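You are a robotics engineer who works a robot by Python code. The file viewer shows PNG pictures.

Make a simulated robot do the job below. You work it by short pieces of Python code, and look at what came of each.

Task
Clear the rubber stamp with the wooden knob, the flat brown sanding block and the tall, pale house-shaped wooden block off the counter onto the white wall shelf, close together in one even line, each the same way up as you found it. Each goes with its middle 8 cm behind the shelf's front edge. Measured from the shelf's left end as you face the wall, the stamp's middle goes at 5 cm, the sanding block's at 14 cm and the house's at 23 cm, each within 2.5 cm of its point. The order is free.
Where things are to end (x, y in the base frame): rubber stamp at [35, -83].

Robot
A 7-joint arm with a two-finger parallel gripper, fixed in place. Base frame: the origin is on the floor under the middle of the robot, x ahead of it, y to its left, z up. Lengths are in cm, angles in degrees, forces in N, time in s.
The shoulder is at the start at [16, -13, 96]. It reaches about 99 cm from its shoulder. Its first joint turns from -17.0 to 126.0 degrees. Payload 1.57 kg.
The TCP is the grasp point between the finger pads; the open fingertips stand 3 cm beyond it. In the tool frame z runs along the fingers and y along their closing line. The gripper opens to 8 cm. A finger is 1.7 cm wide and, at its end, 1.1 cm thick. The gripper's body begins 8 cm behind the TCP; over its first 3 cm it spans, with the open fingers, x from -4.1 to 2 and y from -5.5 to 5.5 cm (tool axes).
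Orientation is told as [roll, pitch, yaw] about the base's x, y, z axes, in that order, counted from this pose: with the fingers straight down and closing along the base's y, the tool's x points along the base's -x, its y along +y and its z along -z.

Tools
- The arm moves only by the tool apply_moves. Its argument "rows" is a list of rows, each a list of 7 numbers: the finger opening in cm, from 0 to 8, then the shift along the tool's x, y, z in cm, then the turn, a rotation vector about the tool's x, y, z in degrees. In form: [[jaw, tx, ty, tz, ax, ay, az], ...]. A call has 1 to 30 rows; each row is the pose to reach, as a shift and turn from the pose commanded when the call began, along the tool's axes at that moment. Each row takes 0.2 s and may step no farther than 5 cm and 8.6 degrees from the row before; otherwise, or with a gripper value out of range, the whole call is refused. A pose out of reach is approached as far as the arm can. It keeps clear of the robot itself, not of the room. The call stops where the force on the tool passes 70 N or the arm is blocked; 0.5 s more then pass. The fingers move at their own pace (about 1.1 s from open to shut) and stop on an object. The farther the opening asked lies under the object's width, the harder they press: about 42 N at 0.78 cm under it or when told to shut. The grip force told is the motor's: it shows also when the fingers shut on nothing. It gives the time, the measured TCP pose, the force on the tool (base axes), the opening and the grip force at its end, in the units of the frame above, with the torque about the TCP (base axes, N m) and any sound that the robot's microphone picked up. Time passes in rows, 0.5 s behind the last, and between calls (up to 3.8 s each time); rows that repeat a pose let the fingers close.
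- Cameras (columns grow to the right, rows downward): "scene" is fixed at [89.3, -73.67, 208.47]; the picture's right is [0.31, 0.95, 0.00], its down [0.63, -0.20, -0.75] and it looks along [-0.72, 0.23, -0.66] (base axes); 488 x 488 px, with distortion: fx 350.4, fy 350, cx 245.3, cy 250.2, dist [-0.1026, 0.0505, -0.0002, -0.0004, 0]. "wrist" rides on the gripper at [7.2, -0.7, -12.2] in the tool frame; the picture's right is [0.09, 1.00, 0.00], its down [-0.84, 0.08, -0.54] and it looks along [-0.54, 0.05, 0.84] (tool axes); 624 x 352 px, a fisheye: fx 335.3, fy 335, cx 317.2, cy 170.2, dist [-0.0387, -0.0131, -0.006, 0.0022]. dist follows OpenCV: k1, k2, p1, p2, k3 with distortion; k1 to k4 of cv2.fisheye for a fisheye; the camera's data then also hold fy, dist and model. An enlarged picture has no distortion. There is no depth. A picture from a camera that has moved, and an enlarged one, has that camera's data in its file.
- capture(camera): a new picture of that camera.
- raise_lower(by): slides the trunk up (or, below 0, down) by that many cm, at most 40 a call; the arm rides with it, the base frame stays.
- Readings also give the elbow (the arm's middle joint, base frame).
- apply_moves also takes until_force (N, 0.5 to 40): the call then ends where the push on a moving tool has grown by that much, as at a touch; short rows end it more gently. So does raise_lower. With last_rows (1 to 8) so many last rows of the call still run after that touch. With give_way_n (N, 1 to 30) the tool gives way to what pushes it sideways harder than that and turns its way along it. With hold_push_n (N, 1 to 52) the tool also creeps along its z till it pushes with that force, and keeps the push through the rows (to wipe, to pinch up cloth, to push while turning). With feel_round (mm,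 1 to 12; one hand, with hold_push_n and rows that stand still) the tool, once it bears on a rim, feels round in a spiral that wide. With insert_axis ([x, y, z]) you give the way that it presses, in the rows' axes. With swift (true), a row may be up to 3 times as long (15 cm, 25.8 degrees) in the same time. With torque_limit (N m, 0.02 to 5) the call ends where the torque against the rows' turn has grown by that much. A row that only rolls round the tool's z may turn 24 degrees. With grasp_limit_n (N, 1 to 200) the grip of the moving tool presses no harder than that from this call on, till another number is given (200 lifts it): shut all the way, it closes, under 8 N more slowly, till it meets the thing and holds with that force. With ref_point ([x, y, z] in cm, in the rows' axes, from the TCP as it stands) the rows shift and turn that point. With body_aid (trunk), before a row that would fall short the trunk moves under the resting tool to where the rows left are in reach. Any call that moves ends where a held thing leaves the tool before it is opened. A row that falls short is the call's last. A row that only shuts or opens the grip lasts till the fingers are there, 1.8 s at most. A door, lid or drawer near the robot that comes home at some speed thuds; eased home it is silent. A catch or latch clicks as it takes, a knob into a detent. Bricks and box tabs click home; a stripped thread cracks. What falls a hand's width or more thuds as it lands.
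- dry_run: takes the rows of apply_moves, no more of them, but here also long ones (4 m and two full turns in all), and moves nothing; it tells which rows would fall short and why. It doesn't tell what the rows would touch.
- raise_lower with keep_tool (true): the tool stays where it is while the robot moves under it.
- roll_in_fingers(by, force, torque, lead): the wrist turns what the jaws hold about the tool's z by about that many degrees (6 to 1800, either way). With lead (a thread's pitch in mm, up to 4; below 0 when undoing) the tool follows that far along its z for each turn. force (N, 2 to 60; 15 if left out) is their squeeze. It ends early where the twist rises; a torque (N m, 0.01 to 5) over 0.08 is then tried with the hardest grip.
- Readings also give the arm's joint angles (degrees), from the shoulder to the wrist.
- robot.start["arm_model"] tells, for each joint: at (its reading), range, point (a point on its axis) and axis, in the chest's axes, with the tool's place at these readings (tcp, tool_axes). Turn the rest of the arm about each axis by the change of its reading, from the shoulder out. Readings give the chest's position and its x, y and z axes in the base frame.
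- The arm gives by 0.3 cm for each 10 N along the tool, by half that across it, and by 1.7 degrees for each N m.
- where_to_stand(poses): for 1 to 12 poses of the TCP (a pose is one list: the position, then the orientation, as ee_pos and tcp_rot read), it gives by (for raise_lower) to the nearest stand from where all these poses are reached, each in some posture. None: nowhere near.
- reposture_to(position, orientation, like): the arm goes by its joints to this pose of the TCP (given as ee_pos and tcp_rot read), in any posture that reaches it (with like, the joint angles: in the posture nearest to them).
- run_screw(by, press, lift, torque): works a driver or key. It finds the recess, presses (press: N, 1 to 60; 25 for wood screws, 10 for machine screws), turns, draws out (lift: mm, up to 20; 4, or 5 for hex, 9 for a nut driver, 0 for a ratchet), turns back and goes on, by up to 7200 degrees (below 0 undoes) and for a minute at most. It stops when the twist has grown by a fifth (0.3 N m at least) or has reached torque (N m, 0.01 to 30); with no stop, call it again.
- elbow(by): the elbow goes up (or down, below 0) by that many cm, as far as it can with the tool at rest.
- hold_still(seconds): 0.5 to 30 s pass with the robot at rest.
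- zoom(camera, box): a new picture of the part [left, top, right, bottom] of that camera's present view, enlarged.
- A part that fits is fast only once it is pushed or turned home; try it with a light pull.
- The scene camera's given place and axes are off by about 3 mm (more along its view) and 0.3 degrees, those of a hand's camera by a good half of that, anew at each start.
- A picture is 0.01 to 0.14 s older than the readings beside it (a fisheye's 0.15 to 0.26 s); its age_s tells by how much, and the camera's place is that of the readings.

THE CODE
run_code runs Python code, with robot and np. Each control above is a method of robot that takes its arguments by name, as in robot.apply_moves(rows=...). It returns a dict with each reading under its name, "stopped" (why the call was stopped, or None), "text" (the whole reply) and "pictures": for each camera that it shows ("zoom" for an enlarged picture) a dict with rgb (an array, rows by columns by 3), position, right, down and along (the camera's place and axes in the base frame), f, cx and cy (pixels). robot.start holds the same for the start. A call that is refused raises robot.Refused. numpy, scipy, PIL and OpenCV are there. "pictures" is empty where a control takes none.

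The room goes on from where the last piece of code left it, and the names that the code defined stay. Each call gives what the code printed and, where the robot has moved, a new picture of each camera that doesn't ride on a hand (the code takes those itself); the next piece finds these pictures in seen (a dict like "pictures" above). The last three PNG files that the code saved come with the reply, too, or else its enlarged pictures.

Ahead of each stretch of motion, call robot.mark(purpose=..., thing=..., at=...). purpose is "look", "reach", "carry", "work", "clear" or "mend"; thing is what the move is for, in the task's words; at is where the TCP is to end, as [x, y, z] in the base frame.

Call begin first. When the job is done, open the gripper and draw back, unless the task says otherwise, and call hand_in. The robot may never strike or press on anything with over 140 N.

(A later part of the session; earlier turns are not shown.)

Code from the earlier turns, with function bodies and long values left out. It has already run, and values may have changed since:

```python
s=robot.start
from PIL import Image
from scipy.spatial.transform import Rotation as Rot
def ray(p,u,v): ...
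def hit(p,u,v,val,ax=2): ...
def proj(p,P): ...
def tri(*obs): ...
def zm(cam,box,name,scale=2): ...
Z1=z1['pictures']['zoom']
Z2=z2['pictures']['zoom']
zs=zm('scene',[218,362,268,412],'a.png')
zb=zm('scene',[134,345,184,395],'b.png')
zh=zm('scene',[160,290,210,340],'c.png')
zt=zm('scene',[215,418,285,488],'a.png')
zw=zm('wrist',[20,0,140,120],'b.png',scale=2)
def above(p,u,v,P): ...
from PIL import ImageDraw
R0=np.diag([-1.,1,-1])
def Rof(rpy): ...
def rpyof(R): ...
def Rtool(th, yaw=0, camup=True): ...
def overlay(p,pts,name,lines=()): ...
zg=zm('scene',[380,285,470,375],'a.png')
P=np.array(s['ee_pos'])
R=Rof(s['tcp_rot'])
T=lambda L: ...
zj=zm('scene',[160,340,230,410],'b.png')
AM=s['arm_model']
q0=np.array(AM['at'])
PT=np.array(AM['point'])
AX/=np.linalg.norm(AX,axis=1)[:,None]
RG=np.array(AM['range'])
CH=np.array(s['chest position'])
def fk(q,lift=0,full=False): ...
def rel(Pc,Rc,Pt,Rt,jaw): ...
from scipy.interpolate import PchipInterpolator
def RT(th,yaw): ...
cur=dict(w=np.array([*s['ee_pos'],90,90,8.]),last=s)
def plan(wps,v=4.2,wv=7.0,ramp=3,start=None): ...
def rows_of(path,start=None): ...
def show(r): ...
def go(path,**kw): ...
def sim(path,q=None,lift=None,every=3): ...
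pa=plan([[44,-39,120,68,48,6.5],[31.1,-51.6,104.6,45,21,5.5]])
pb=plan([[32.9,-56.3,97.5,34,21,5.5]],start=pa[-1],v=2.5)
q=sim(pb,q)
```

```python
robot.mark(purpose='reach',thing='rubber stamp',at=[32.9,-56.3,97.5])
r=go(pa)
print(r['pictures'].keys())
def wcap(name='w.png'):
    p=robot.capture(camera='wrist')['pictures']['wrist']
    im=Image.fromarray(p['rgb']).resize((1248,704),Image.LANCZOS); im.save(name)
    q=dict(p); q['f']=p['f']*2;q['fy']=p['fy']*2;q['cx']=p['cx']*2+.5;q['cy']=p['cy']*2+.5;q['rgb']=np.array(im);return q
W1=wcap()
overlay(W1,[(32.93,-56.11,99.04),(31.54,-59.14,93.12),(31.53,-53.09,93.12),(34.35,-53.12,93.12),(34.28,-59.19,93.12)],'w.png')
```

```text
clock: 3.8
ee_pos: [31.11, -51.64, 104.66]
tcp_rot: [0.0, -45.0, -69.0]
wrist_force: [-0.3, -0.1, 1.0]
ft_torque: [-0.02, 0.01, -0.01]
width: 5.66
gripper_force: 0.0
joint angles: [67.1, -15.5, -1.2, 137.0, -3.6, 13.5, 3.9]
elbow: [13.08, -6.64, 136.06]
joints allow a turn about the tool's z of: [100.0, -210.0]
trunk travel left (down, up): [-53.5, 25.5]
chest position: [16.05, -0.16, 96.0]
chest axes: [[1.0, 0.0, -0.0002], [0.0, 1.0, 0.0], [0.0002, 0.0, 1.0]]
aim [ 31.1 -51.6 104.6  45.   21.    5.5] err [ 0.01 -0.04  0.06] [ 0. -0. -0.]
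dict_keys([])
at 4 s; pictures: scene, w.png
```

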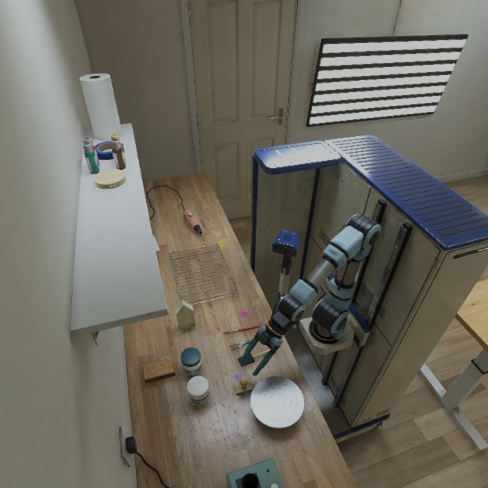

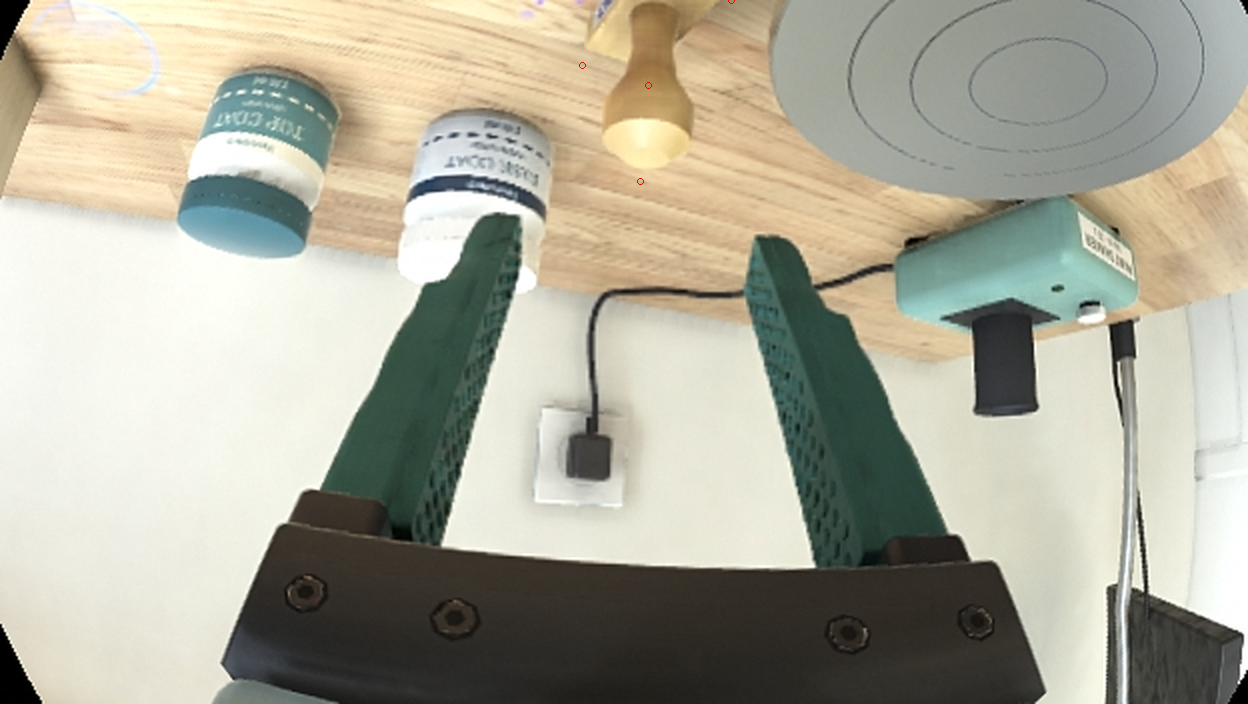

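```python
ws=zm('wrist',[265,0,385,120],'a.png',scale=2)
wj=zm('wrist',[70,20,190,140],'b.png',scale=2)
zg=zm('scene',[225,335,290,400],'c.png')
P=np.array(r['ee_pos']);R=Rof(r['tcp_rot'])
overlay(zg,T([(0,0,0),(.85,2.83,3),(-.85,2.83,3),(.85,-2.83,3),(-.85,-2.83,3)]),'c.png')
print(proj(W1,T([(.85,2.83,3),(-.85,2.83,3),(.85,-2.83,3),(-.85,-2.83,3)])))
```

```text
[[751.99 238.41]
 [740.91 297.59]
 [524.   219.11]
 [522.97 279.97]]
at 4 s; pictures: a.png, b.png, c.png
```

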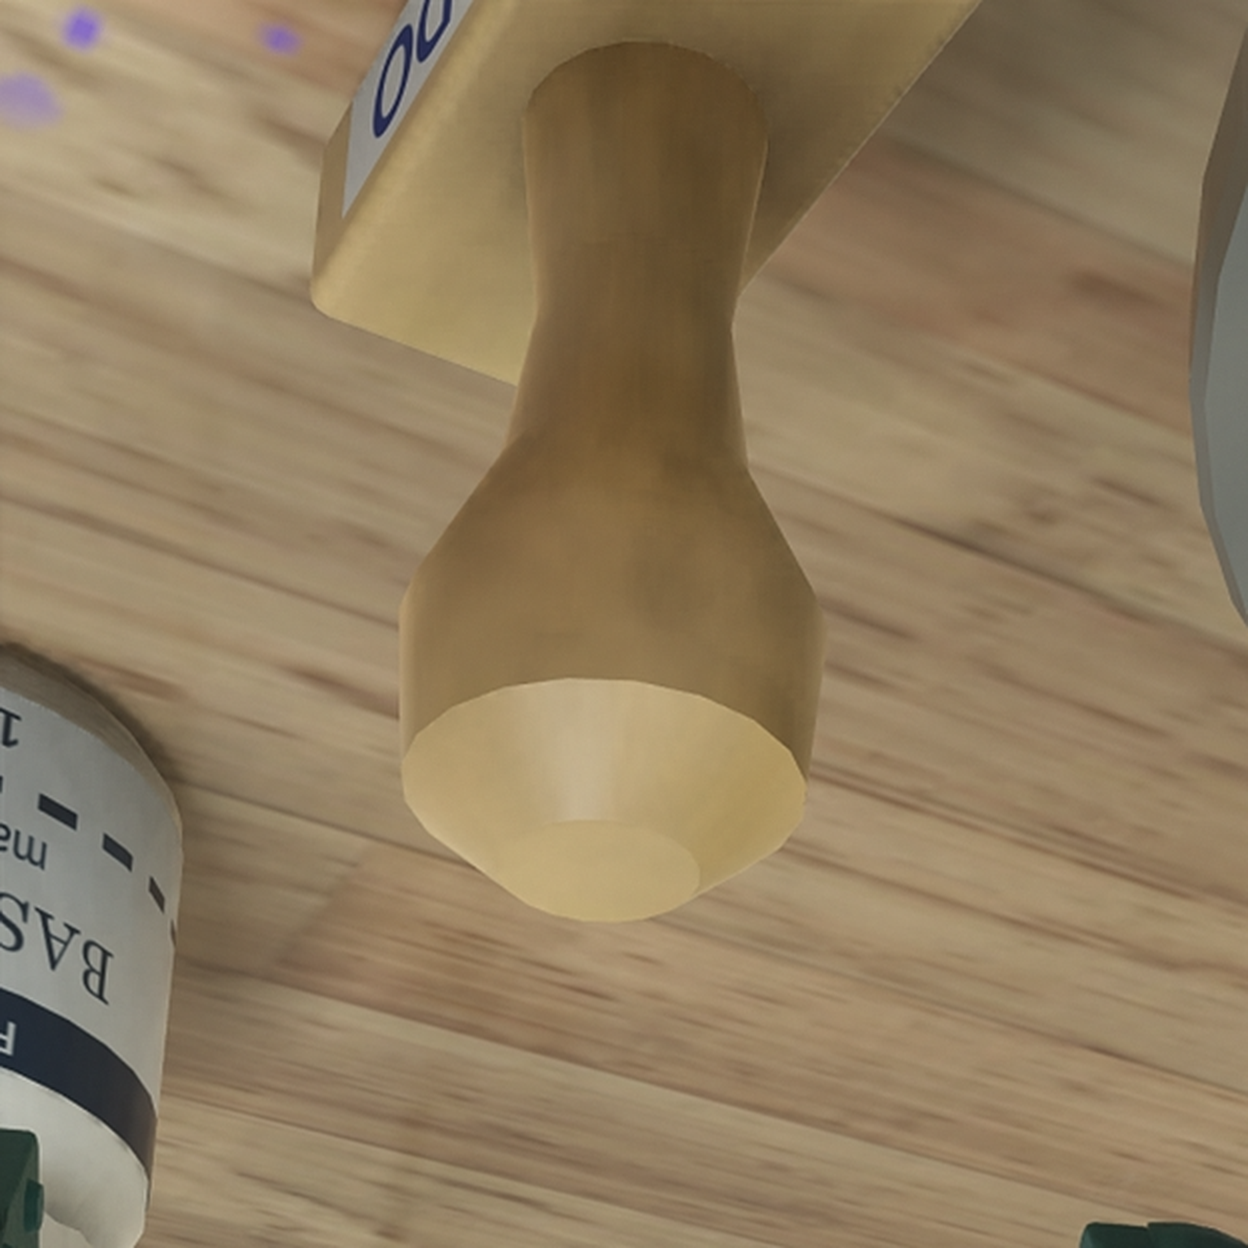

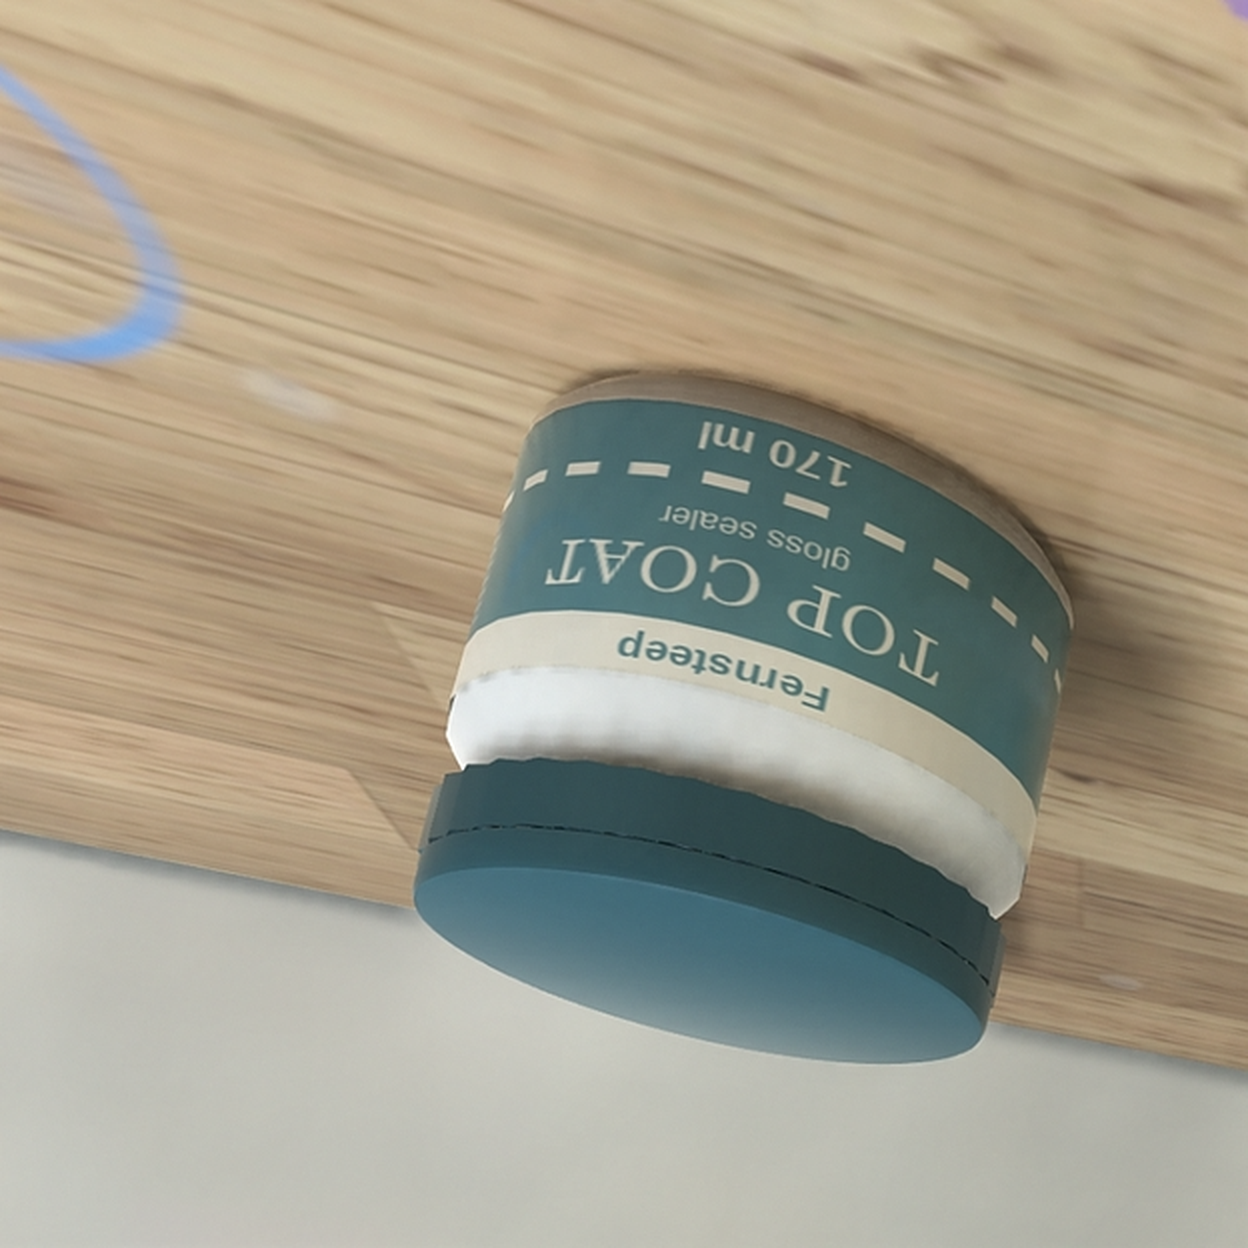

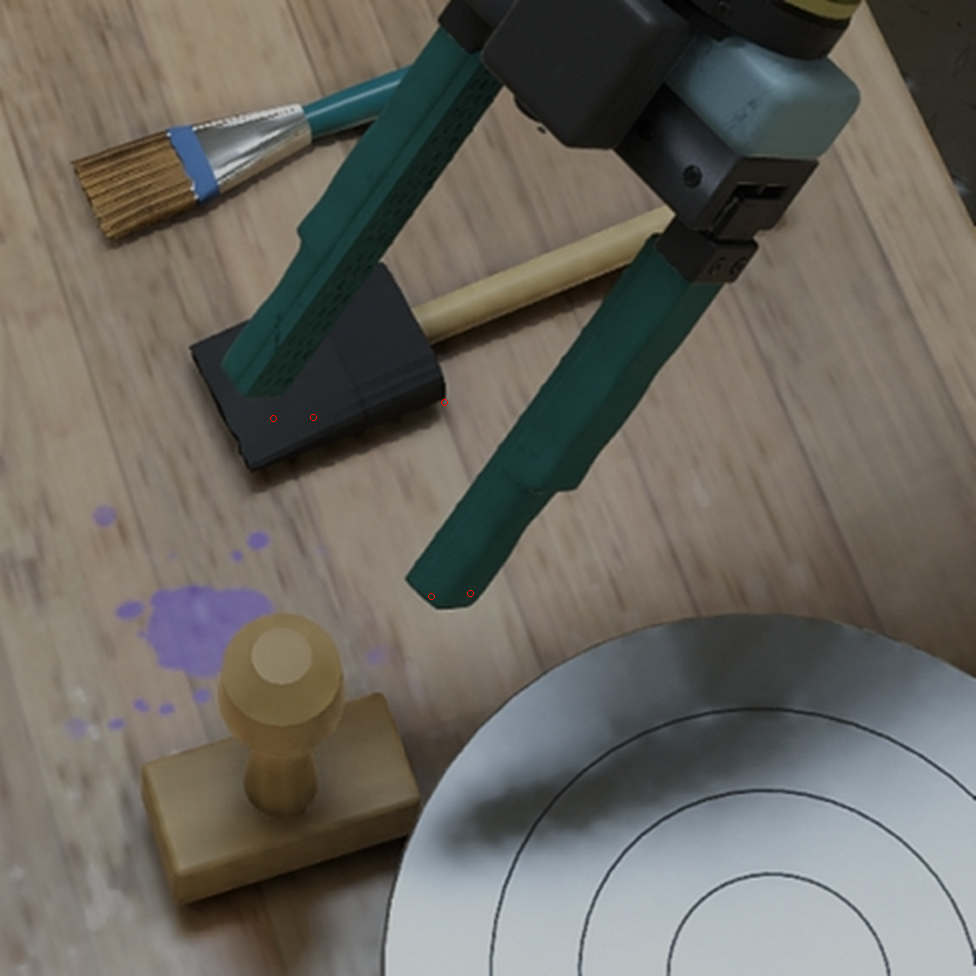

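```python
from scipy.optimize import least_squares
tips=T([(.85,2.83,3),(-.85,2.83,3),(.85,-2.83,3),(-.85,-2.83,3)]); print(proj(zg,tips))
def cor(p,x=None):
    x=CX if x is None else x
    Q=Rot.from_rotvec(np.radians(x[:3])).as_matrix(); q=dict(p)
    for k in('right','down','along'): q[k]=Q@p[k]
    q['position']=p['position']+x[3:]; return q
pairs=[((zs,498,331),(ws,596,870),.1),((zs,317,395),(ws,82,28),.15),((zs,285,419),(ws,281,39),.15),((zt,902,598),(zw,1096,725),.25),((zt,722,722),(zw,873,800),.25)]
known=[(zg,tips[3],(243,397)),(zg,tips[2],(282,395)),(zg,tips[1],(405,579))]
def res(x):
    e=list(x[:3]/.3)+list(x[3:]/.35)
    for a,b,sg in pairs:
        o1,d1=ray(cor(a[0],x),*a[1:]);o2,d2=ray(*b);n=np.cross(d1,d2);e.append((o1-o2)@n/np.linalg.norm(n)/sg)
    for p,X,uv in known: e+=list((proj(cor(p,x),X)[0]-uv)/5)
    return e
o=least_squares(res,np.zeros(6));CX=o.x;print(CX,o.fun)
for a,b,sg in pairs: print(tri((cor(a[0]),*a[1:]),b))
top=tri((cor(zs),498,331),(ws,596,870))[0]
print('corner',tri((cor(zs),320,472),(ws,313,305)))
print('rings',above(ws,604,780,top),above(ws,612,620,top),above(ws,645,130,top))
print('jar',tri((cor(zj),436,217),(wj,700,965)))
print('plank',tri((cor(zb),722,188),(wj,372,603)),tri((cor(zb),294,184),(wj,347,770)))
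```

```text
[[470.92 593.06]
 [431.03 596.76]
 [313.73 417.06]
 [273.14 418.6 ]]
[ 0.23 -0.26  0.    0.05  0.06 -0.01] [ 0.77 -0.86  0.01  0.15  0.18 -0.03 -3.98 -3.6   6.79  0.58  0.7   0.63
  0.59  0.95  0.71 -0.39 -0.18]
(array([ 33.06, -55.63,  98.37]), [0.2, 0.2])
(array([ 29.53, -58.13,  91.24]), [0.27, 0.27])
(array([ 30.44, -58.46,  91.  ]), [0.51, 0.51])
(array([ 59.48, -51.63,  91.08]), [0.07, 0.07])
(array([ 61.94, -57.31,  96.7 ]), [0.09, 0.09])
corner (array([ 31.66, -58.67,  92.48]), [0.24, 0.24])
rings [ 32.9  -55.7   97.78] [ 32.88 -55.71  96.57] [ 32.88 -55.71  92.66]
jar (array([ 18.45, -70.79,  98.19]), [0.31, 0.31])
plank (array([ 10.97, -77.74,  90.64]), [0.32, 0.32]) (array([  8.18, -86.04,  90.69]), [0.38, 0.38])
at 4 s; pictures: none, as the robot has not moved
```

```python
pairs=[((zs,498,331),(ws,596,870),.15),((zs,320,472),(ws,313,305),.15),((zj,436,217),(wj,700,965),.25),((zb,722,188),(wj,372,603),.25),((zb,294,184),(wj,347,770),.3),((zt,902,598),(zw,1096,725),.3),((zt,722,722),(zw,873,800),.3)]
o=least_squares(res,np.zeros(6));CX=o.x;print(CX,o.fun)
for a,b,sg in pairs: print(tri((cor(a[0]),*a[1:]),b))
for z in (98.2,98.4,98.6): print(z,hit(ws,596,870,z),hit(cor(zs),498,331,z))
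top=hit(ws,596,870,98.4)
print('rings',above(ws,604,780,top),above(ws,612,620,top),above(ws,645,130,top))
print('dia',np.linalg.norm(hit(ws,400,612,96.6)-hit(ws,824,630,96.6)),np.linalg.norm(hit(ws,402,770,97.8)-hit(ws,806,795,97.8)))
for z in (98,98.2,98.4,98.6): print(z,[hit(wj,*q,z) for q in [(414,890),(985,1025),(720,885),(680,1037)]])
```

```text
[-0.12 -0.02 -0.51  0.36  0.15  0.06] [-0.41 -0.05 -1.69  1.04  0.41  0.17 -1.91 -1.99 -1.29 -0.84 -0.79  1.07
  1.23  0.83  1.32  1.15  1.36  0.12  0.09]
(array([ 33.02, -55.67,  98.38]), [0.14, 0.14])
(array([ 31.6 , -58.72,  92.5 ]), [0.15, 0.15])
(array([ 18.32, -70.75,  98.28]), [0.16, 0.16])
(array([ 10.8 , -77.71,  90.76]), [0.11, 0.11])
(array([  7.96, -86.01,  90.84]), [0.12, 0.12])
(array([ 59.46, -51.89,  90.75]), [0.16, 0.16])
(array([ 61.93, -57.58,  96.45]), [0.18, 0.18])
98.2 [ 33.08 -56.14  98.2 ] [ 33.06 -55.57  98.2 ]
98.4 [ 32.93 -55.79  98.4 ] [ 33.17 -55.6   98.4 ]
98.6 [ 32.78 -55.45  98.6 ] [ 33.27 -55.63  98.6 ]
rings [ 32.94 -55.79  97.73] [ 32.92 -55.79  96.51] [ 32.92 -55.8   92.58]
dia 2.912970993210585 2.745425980244313
98 [array([ 14.63, -70.95,  98.  ]), array([ 21.82, -72.29,  98.  ]), array([ 18.82, -68.1 ,  98.  ]), array([ 16.84, -76.33,  98.  ])]
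98.2 [array([ 14.85, -70.32,  98.2 ]), array([ 21.89, -71.63,  98.2 ]), array([ 18.96, -67.52,  98.2 ]), array([ 17.01, -75.59,  98.2 ])]
98.4 [array([ 15.06, -69.69,  98.4 ]), array([ 21.96, -70.98,  98.4 ]), array([ 19.09, -66.95,  98.4 ]), array([ 17.18, -74.86,  98.4 ])]
98.6 [array([ 15.28, -69.06,  98.6 ]), array([ 22.04, -70.32,  98.6 ]), array([ 19.23, -66.38,  98.6 ]), array([ 17.36, -74.12,  98.6 ])]
at 4 s; pictures: none, as the robot has not moved
```

```python
print(tri((cor(Z1),446.5,360.5),(W1,1038,80),(zw,980,160)))
for z in (95.7,96,96.3): print(z,hit(W1,1038,80,z),hit(W1,773,50,z),hit(W1,800,125,z),hit(W1,1000,200,z))
pb=plan([[32.15,-53.5,100.2,39,21,4.2],[32.82,-55.24,97.5,35,21,4.2]],v=2.0,ramp=2)
print(pb);print(robot.dry_run(rows=rows_of(pb))['text'])
```

```text
(array([ 42.75, -47.24,  95.71]), [0.29, 0.26, 0.19])
95.7 [ 42.46 -47.35  95.7 ] [ 35.05 -51.95  95.7 ] [ 38.33 -54.99  95.7 ] [ 49.01 -54.    95.7 ]
96 [ 42.06 -47.15  96.  ] [ 34.83 -51.64  96.  ] [ 38.02 -54.61  96.  ] [ 48.44 -53.64  96.  ]
96.3 [ 41.65 -46.95  96.3 ] [ 34.6  -51.33  96.3 ] [ 37.72 -54.23  96.3 ] [ 47.88 -53.28  96.3 ]
[[ 31.24 -51.8  104.    44.21  21.     5.23]
 [ 31.58 -52.37 102.56  42.28  21.     4.66]
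 [ 31.98 -53.14 100.91  40.    21.     4.25]
 [ 32.37 -54.01  99.31  37.71  21.     4.2 ]
 [ 32.69 -54.86  98.02  35.79  21.     4.2 ]
 [ 32.82 -55.24  97.5   35.    21.     4.2 ]]
every row is in reach
at 4 s; pictures: scene
```

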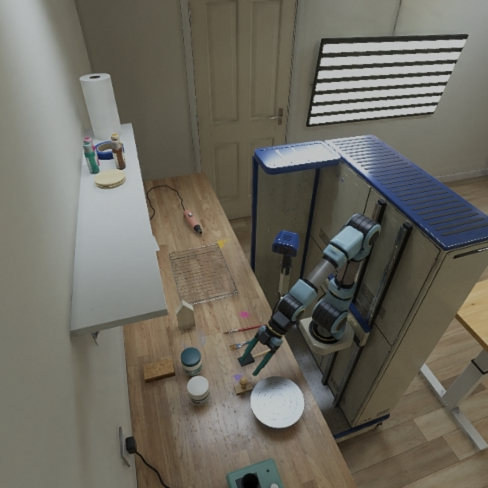

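```python
r=go(pb)
W2=wcap()
zg=zm('scene',[215,345,285,415],'c.png')
```

```text
clock: 5.4
ee_pos: [32.75, -54.98, 97.35]
tcp_rot: [0.2, -55.0, -69.3]
wrist_force: [0.1, -0.1, 0.1]
ft_torque: [-0.01, 0.01, -0.01]
width: 4.29
gripper_force: 0.1
joint angles: [81.3, -2.5, 13.4, 145.4, 1.8, -18.0, -0.5]
elbow: [17.17, -14.97, 136.56]
joints allow a turn about the tool's z of: [170.0, -180.0]
trunk travel left (down, up): [-53.5, 25.5]
chest position: [16.05, -0.17, 96.0]
chest axes: [[1.0, 0.0, -0.0002], [0.0, 1.0, 0.0001], [0.0002, -0.0001, 1.0]]
aim [ 32.82 -55.24  97.5   35.    21.     4.2 ] err [-0.07  0.26 -0.15] [ 0.04 -0.11 -0.14]
at 5 s; pictures: scene, w.png, c.png
```

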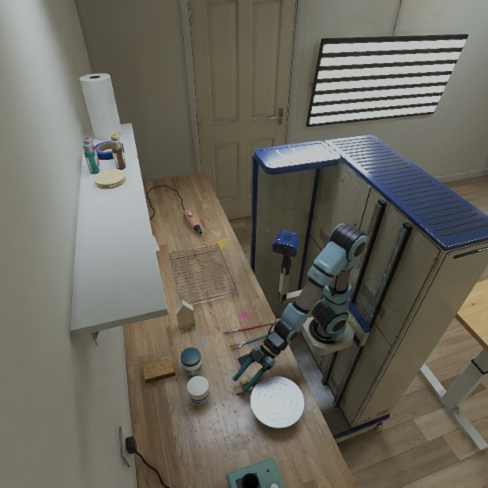

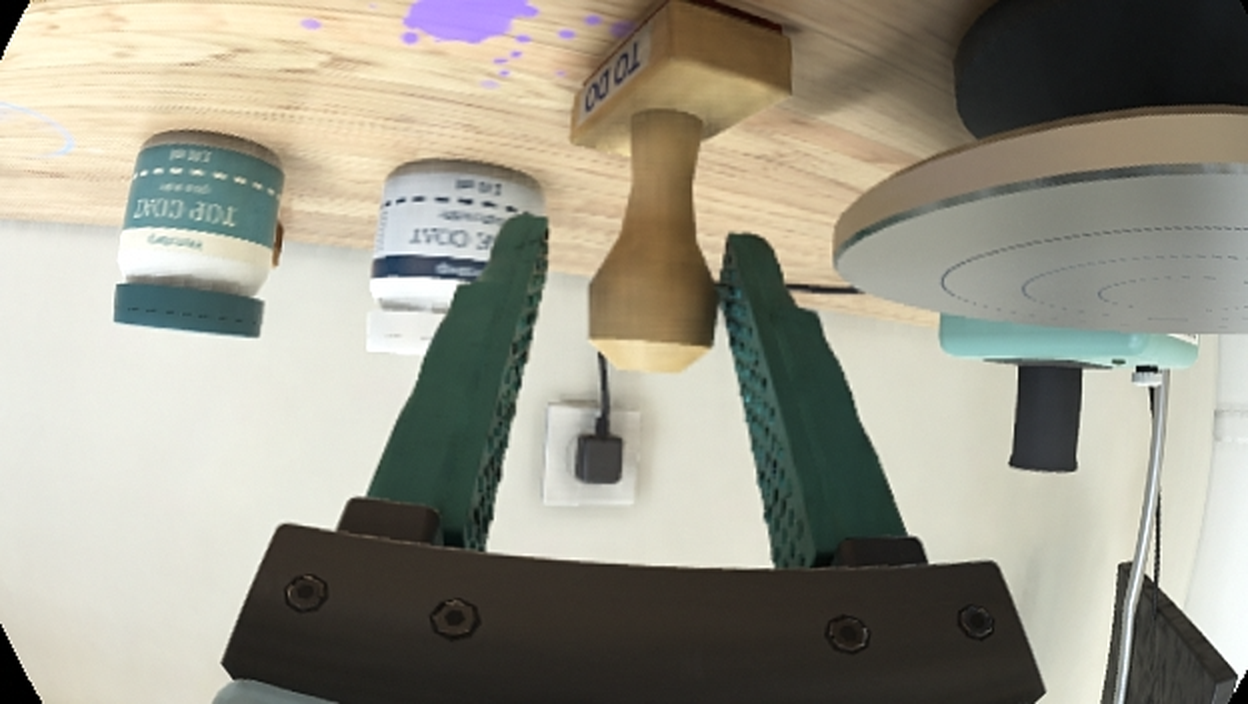

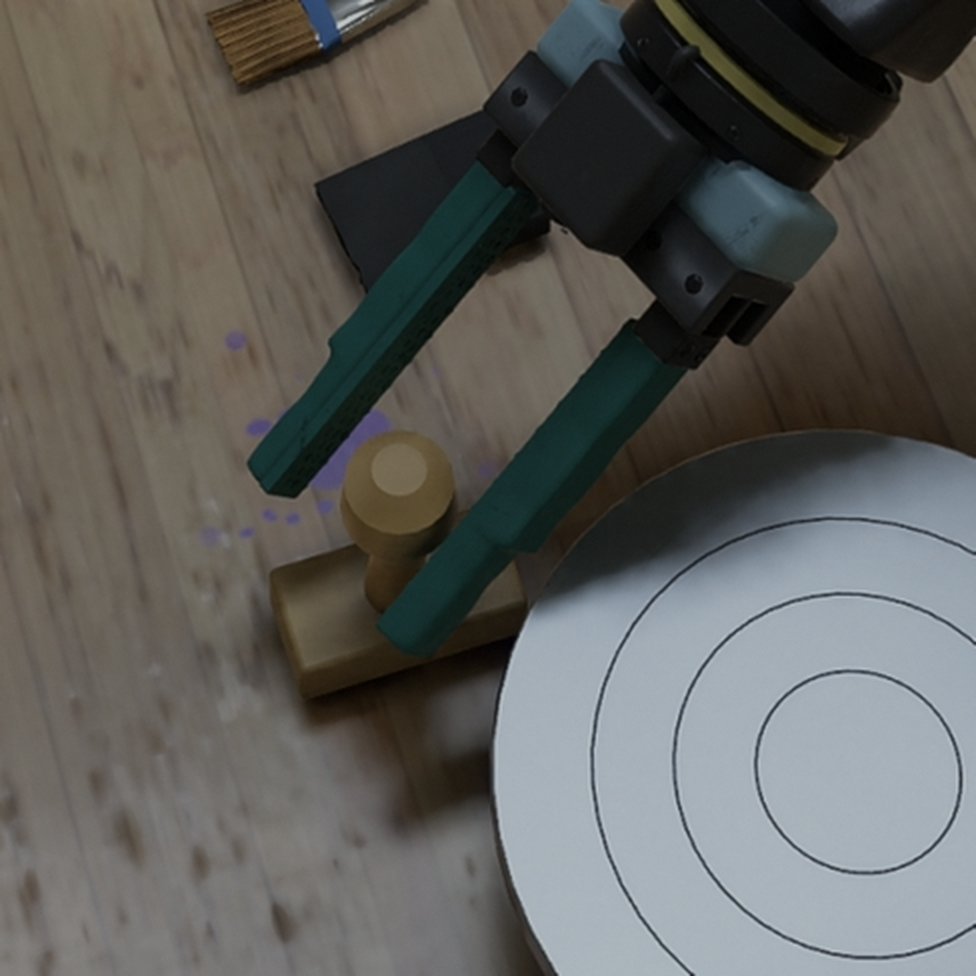

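```python
print(tri((W2,652,367),(ws,596,870),(cor(zs),498,331)), W2['position'])
g=cur['w'].copy(); g[:3]+=[.28,.11,0]; g[5]=0
r=go([g],grasp_limit_n=30)
```

```text
(array([ 33.17, -55.61,  98.41]), [0.29, 0.3, 0.0]) [ 27.06 -42.02  98.41]
clock: 6.5
ee_pos: [33.11, -54.92, 97.31]
tcp_rot: [0.0, -54.9, -69.1]
wrist_force: [-0.4, 0.2, 1.2]
ft_torque: [-0.02, 0.01, 0.0]
width: 2.83
gripper_force: 25.1
joint angles: [81.2, -2.4, 13.8, 145.4, 3.4, -18.1, -1.8]
elbow: [17.17, -14.97, 136.56]
joints allow a turn about the tool's z of: [170.0, -170.0]
trunk travel left (down, up): [-53.5, 25.5]
chest position: [16.05, -0.17, 96.0]
chest axes: [[1.0, 0.0, -0.0002], [0.0, 1.0, 0.0001], [0.0002, -0.0001, 1.0]]
aim [ 33.1  -55.13  97.5   35.    21.     0.  ] err [ 0.01  0.21 -0.19] [ 0.09  0.04 -0.1 ]
at 6 s; pictures: scene
```

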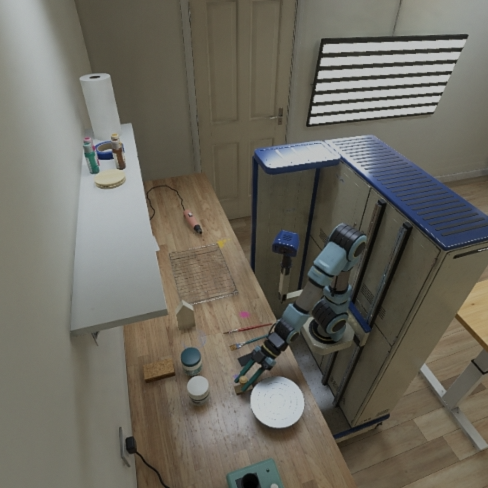

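```python
W3=wcap('a.png'); zgrasp_stamp=r['ee_pos'][2]
robot.mark(purpose='carry',thing='rubber stamp',at=[34.8,-82.3,158.0])
r=robot.raise_lower(by=25.5); show(r); cur['last']=r
W4=wcap()
```

```text
clock: 10.1
ee_pos: [33.04, -55.0, 122.81]
tcp_rot: [0.0, -54.9, -69.1]
wrist_force: [0.4, 0.5, -1.0]
ft_torque: [0.0, -0.03, 0.02]
width: 2.86
gripper_force: 25.2
joint angles: [80.9, -2.4, 13.6, 145.3, 3.8, -18.0, -2.1]
elbow: [17.0, -14.96, 161.94]
trunk travel left (down, up): [-79.0, 0.0]
chest position: [16.09, 0.01, 121.44]
chest axes: [[1.0, 0.0, -0.0002], [0.0, 1.0, 0.0001], [0.0002, -0.0001, 1.0]]
at 10 s; pictures: scene, a.png, w.png
```

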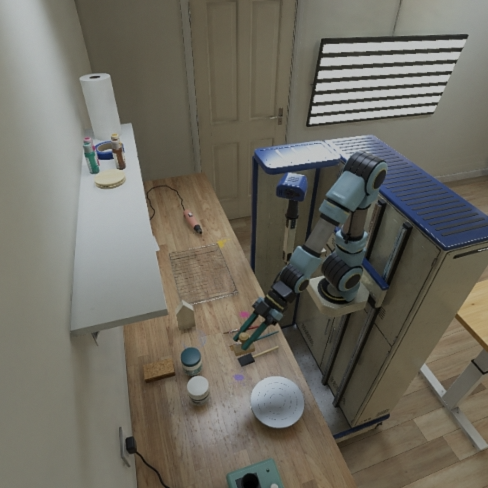

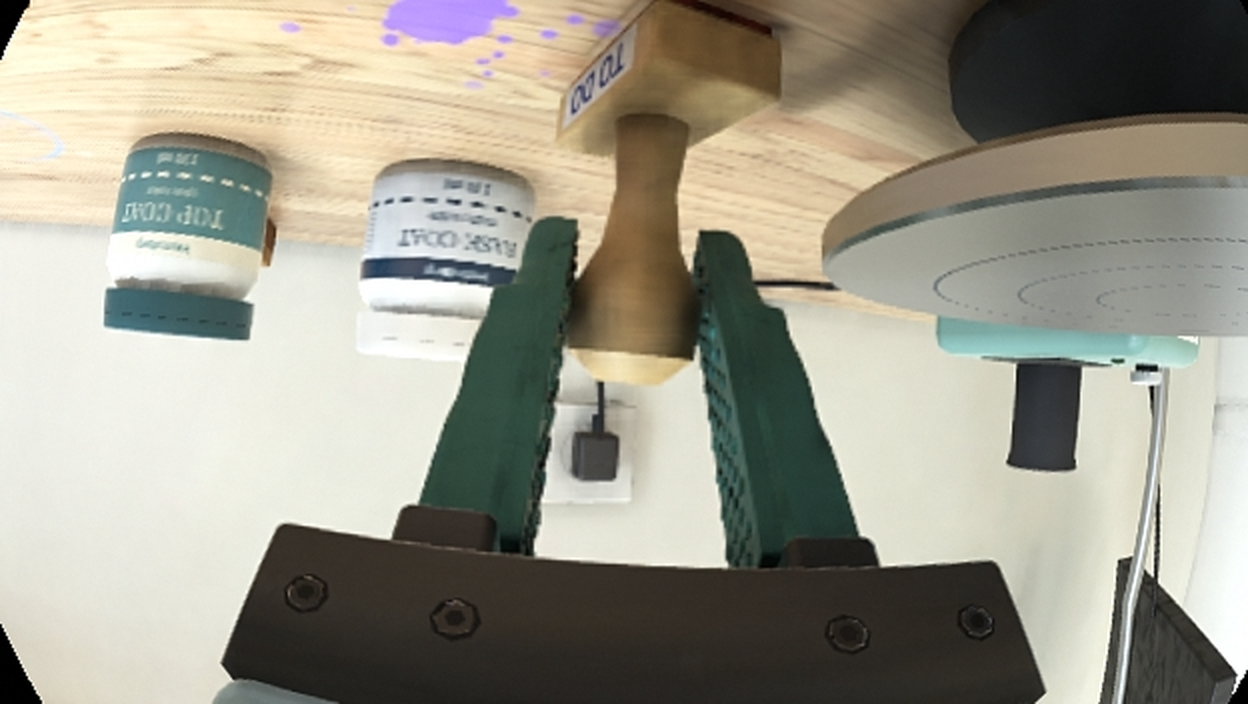

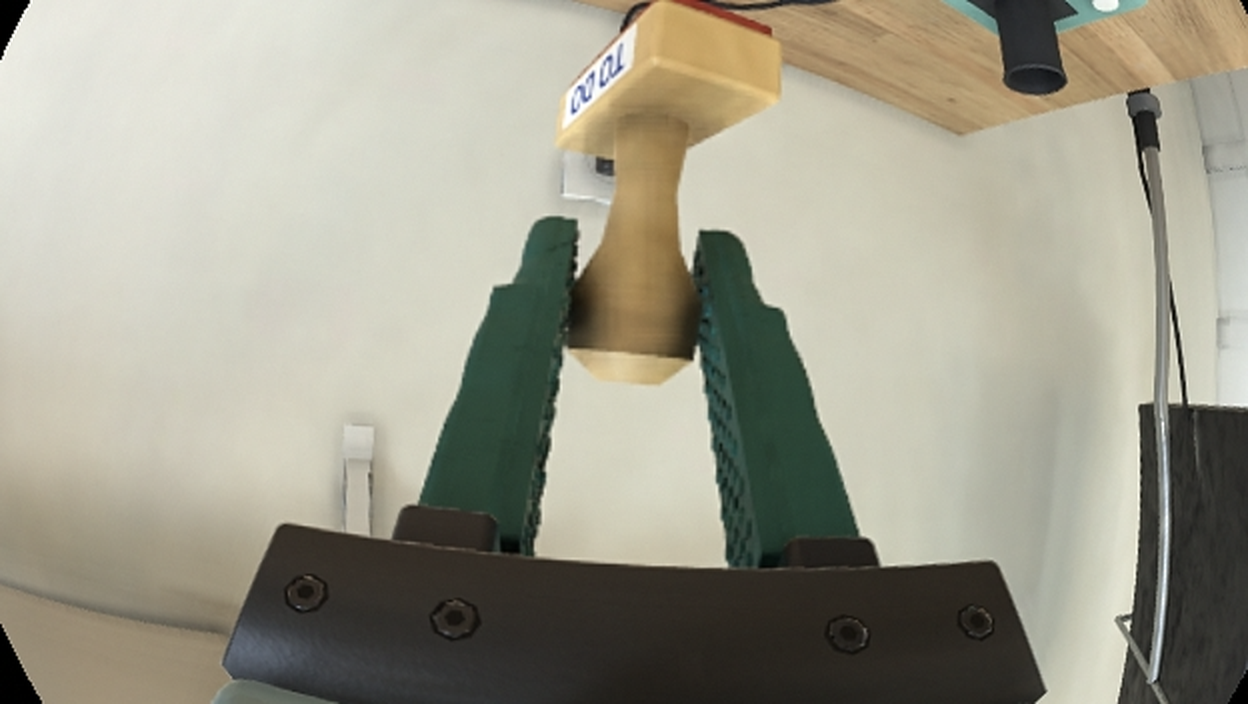

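```python
cur['w'][2]+=25.5
pc=plan([[33.6,-59,146,35,21,0],[34.3,-66,161.5,35,21,0]])
pd_=plan([[34.6,-77,161.2,35,21,0],[34.8,-82.2,159.4,35,21,0]],start=pc[-1])
t=robot.dry_run(rows=rows_of(np.r_[pc,pd_]))['text'];print(t)
if t.startswith('every'):
    r=go(pc); W5=wcap()
```

```text
every row is in reach
clock: 13.1
ee_pos: [34.44, -65.95, 161.29]
tcp_rot: [0.0, -54.9, -69.1]
wrist_force: [0.1, -0.3, -0.4]
ft_torque: [0.03, 0.01, 0.0]
width: 2.86
gripper_force: 25.3
joint angles: [68.5, 0.1, -3.2, 75.8, 2.8, 49.2, -3.3]
elbow: [17.18, -16.84, 161.74]
joints allow a turn about the tool's z of: [170.0, -170.0]
trunk travel left (down, up): [-79.0, 0.0]
chest position: [16.09, 0.0, 121.44]
chest axes: [[1.0, 0.0, -0.0002], [0.0, 1.0, 0.0001], [0.0002, -0.0001, 1.0]]
aim [ 34.3 -66.  161.5  35.   21.    0. ] err [ 0.14  0.05 -0.21] [ 0.09  0.04 -0.1 ]
at 13 s; pictures: scene, w.png
```

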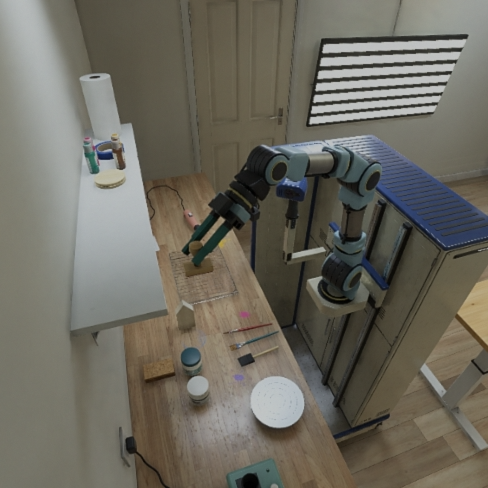

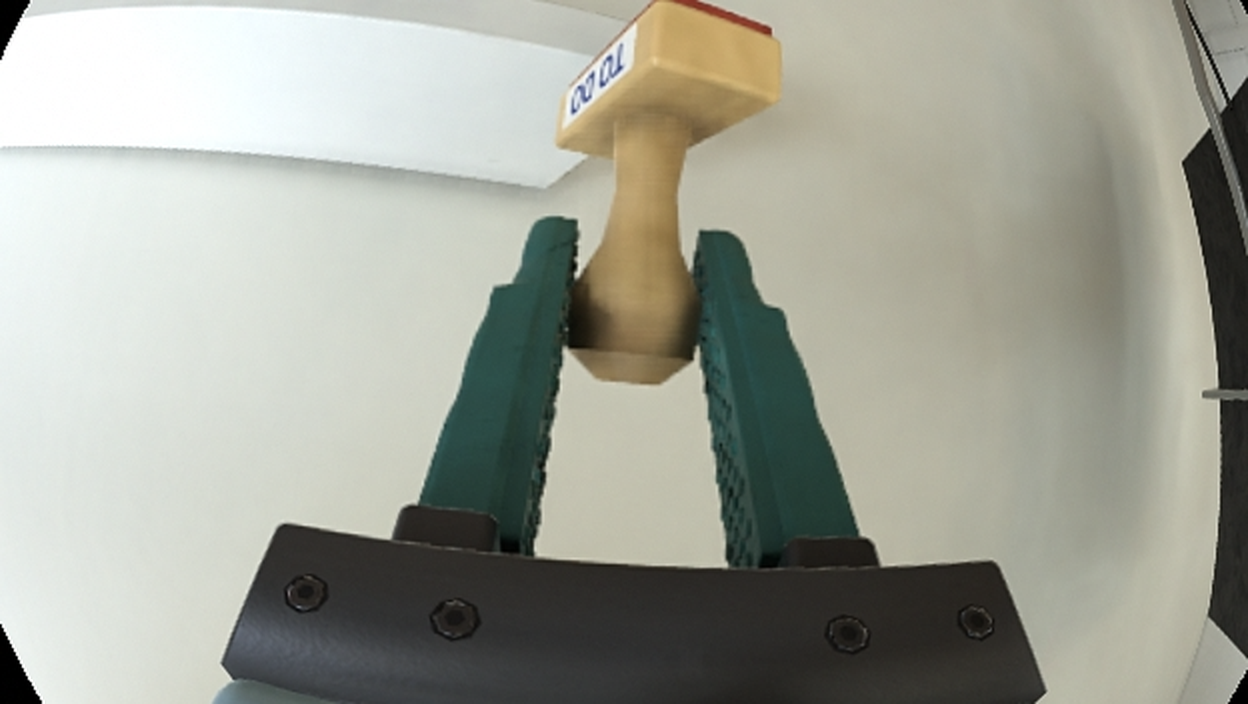

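```python
zc=zm('scene',[60,250,180,370],'a.png')
print(tri((cor(Z2),64,427),(W5,544,189)))
for z in (150.5,151,151.5,152):
    print(z,hit(W5,500,39,z),hit(W5,300,10,z),hit(W5,544,189,z),hit(W5,585,158,z),'scene',hit(cor(zh),137,360,z),hit(cor(Z2),291,0,z))
```

```text
(array([ 39.67, -94.25, 151.19]), [0.1, 0.1])
150.5 [ 32.35 -75.95 150.5 ] [ 24.48 -75.77 150.5 ] [ 40.35 -97.1  150.5 ] [ 40.38 -88.67 150.5 ] scene [ 39.35 -74.54 150.5 ] [-12.   -74.02 150.5 ]
151 [ 32.2  -74.98 151.  ] [ 24.66 -74.81 151.  ] [ 39.86 -95.24 151.  ] [ 39.89 -87.17 151.  ] scene [ 39.79 -74.53 151.  ] [-11.12 -74.02 151.  ]
151.5 [ 32.05 -74.02 151.5 ] [ 24.84 -73.85 151.5 ] [ 39.37 -93.38 151.5 ] [ 39.4  -85.66 151.5 ] scene [ 40.22 -74.52 151.5 ] [-10.25 -74.01 151.5 ]
152 [ 31.89 -73.05 152.  ] [ 25.02 -72.89 152.  ] [ 38.88 -91.52 152.  ] [ 38.91 -84.16 152.  ] scene [ 40.65 -74.51 152.  ] [ -9.37 -74.01 152.  ]
at 13 s; pictures: a.png
```

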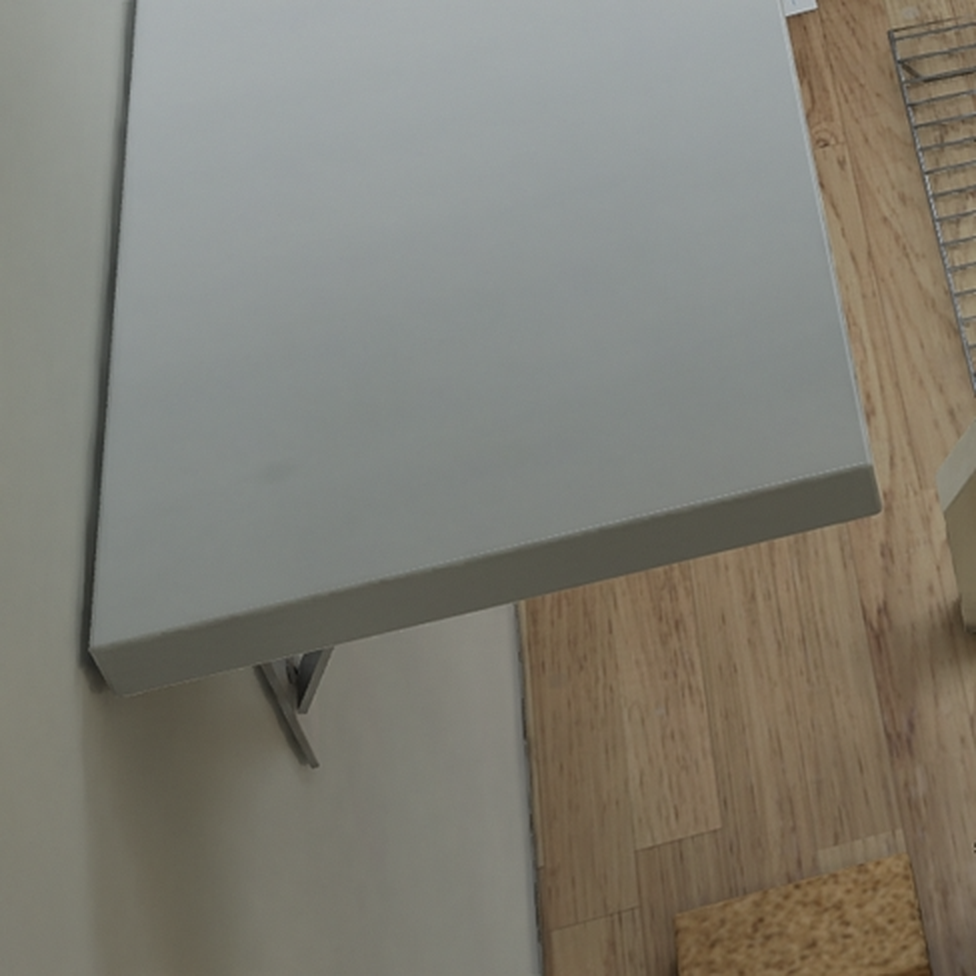

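```python
r=go(plan([[34.4,-76.5,161.0,35,21,0],[34.5,-82.15,159.0,35,21,0]],v=3.5))
def lower(d,n,f=2.5):
    a=cur['w'].copy(); path=[a-np.array([0,0,d*(i+1)/n,0,0,0]) for i in range(n)]
    r=go(path,until_force=f)
    if r['stopped']: cur['w'][:3]=r['ee_pos']
    return r
if not r['stopped']:
    r=lower(1.8,7)
W6=wcap()
```

```text
clock: 15.5
ee_pos: [34.58, -81.93, 158.96]
tcp_rot: [0.0, -54.9, -69.1]
wrist_force: [0.2, -1.1, -0.5]
ft_torque: [0.02, -0.02, -0.02]
width: 2.86
gripper_force: 24.9
joint angles: [74.7, 25.5, -4.6, 44.8, 11.1, 55.5, -10.4]
elbow: [20.89, -33.37, 156.11]
joints allow a turn about the tool's z of: [190.0, -170.0]
trunk travel left (down, up): [-79.0, 0.0]
chest position: [16.09, -0.04, 121.44]
chest axes: [[1.0, 0.0, -0.0003], [0.0, 1.0, 0.0004], [0.0003, -0.0004, 1.0]]
aim [ 34.5  -82.15 159.    35.    21.     0.  ] err [ 0.08  0.22 -0.04] [ 0.09  0.04 -0.1 ]
STOPPED stopped in row 7: the force on the tool changed by as much as was asked; the commanded pose now lies on the row's line, as far along as the tool got
clock: 17.8
ee_pos: [34.33, -81.79, 157.42]
tcp_rot: [0.0, -54.9, -69.1]
wrist_force: [0.6, -1.0, 0.4]
ft_torque: [-0.02, -0.01, 0.02]
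width: 2.86
gripper_force: 24.9
joint angles: [74.7, 23.5, -4.4, 50.8, 11.4, 51.5, -11.3]
elbow: [21.05, -32.25, 156.64]
joints allow a turn about the tool's z of: [190.0, -170.0]
trunk travel left (down, up): [-79.0, 0.0]
chest position: [16.09, -0.03, 121.44]
chest axes: [[1.0, 0.0, -0.0003], [0.0, 1.0, 0.0004], [0.0003, -0.0004, 1.0]]
stopped in row 7: the force on the tool changed by as much as was asked; the commanded pose now lies on the row's line, as far along as the tool got
aim [ 34.5  -82.15 157.2   35.    21.     0.  ] err [-0.17  0.36  0.22] [ 0.09  0.04 -0.1 ]
at 18 s; pictures: scene, w.png
```

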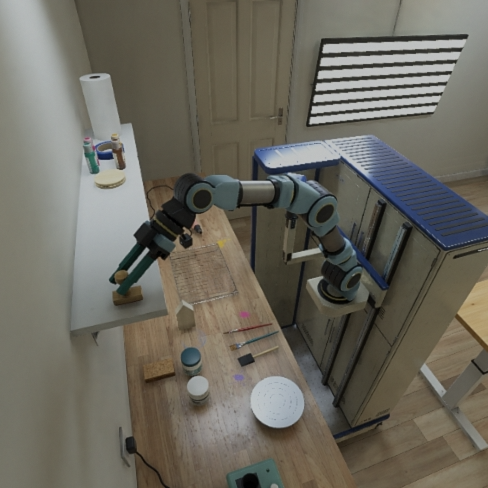

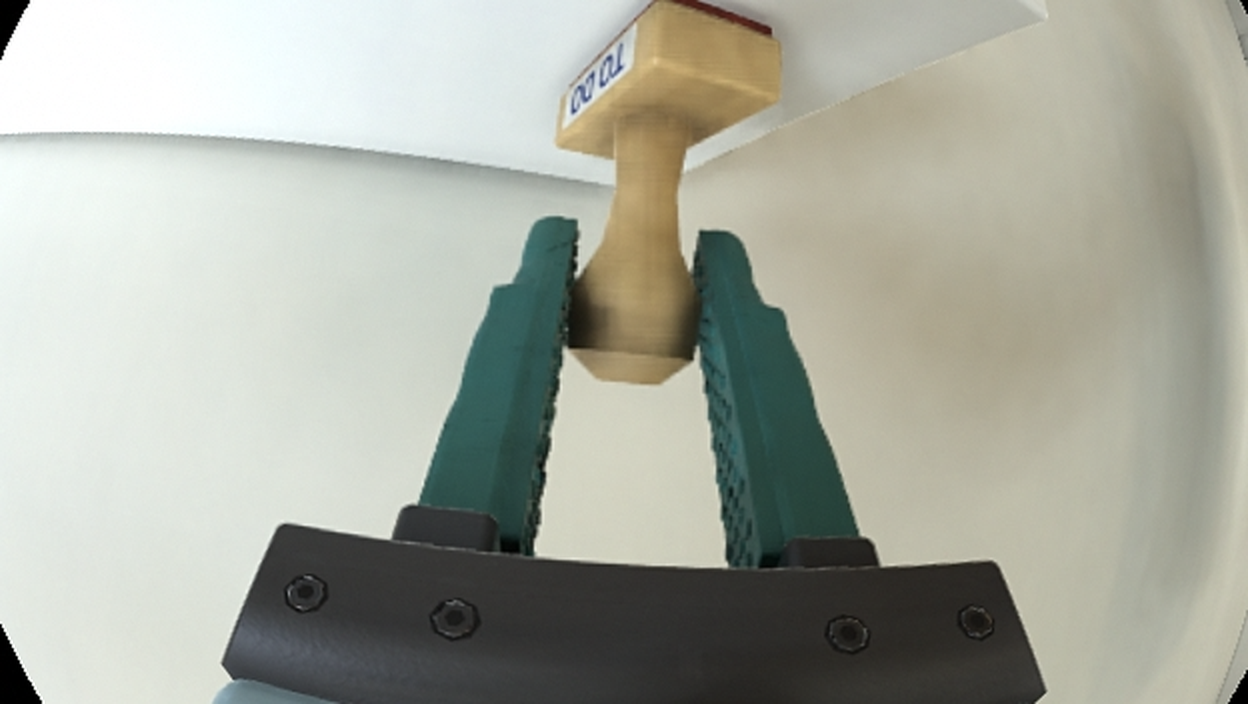

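```python
print('corner',tri((cor(zh),137,360),(W6,1046,17)))
print('drops on counter',tri((W2,310,24),(cor(zs),269,150)),tri((W2,593,21),(cor(zs),468,181)),tri((W2,409,38),(cor(zs),301,272)),tri((W2,490,84),(cor(zs),235,425)))
zc=zm('scene',[100,255,160,315],'a.png')
ww=zm('wrist',[270,0,410,80],'b.png',scale=1)
for nm,p,q,z in [('block',zb,[(180,394),(740,243),(790,508),(212,665)],93.8),('blockbase',zb,[(243,745),(800,588)],90.8),('house',zh,[(380,782),(699,699)],90.8)]:
    print(nm,[hit(cor(p),*u,z) for u in q])
```

```text
corner (array([ 39.68, -74.68, 150.98]), [0.16, 0.16])
drops on counter (array([ 24.43, -57.45,  90.82]), [0.15, 0.15]) (array([ 28.97, -53.54,  92.74]), [1.8, 1.8]) (array([ 27.07, -57.58,  90.83]), [0.13, 0.13]) (array([ 29.66, -59.66,  90.87]), [0.13, 0.13])
block [array([ 14.13, -88.34,  93.8 ]), array([ 14.3 , -77.46,  93.8 ]), array([ 20.28, -77.49,  93.8 ]), array([ 20.03, -88.34,  93.8 ])]
blockbase [array([ 20.05, -88.34,  90.8 ]), array([ 20.21, -77.69,  90.8 ])]
house [array([  0.61, -72.46,  90.8 ]), array([  0.66, -65.61,  90.8 ])]
at 18 s; pictures: a.png, b.png
```

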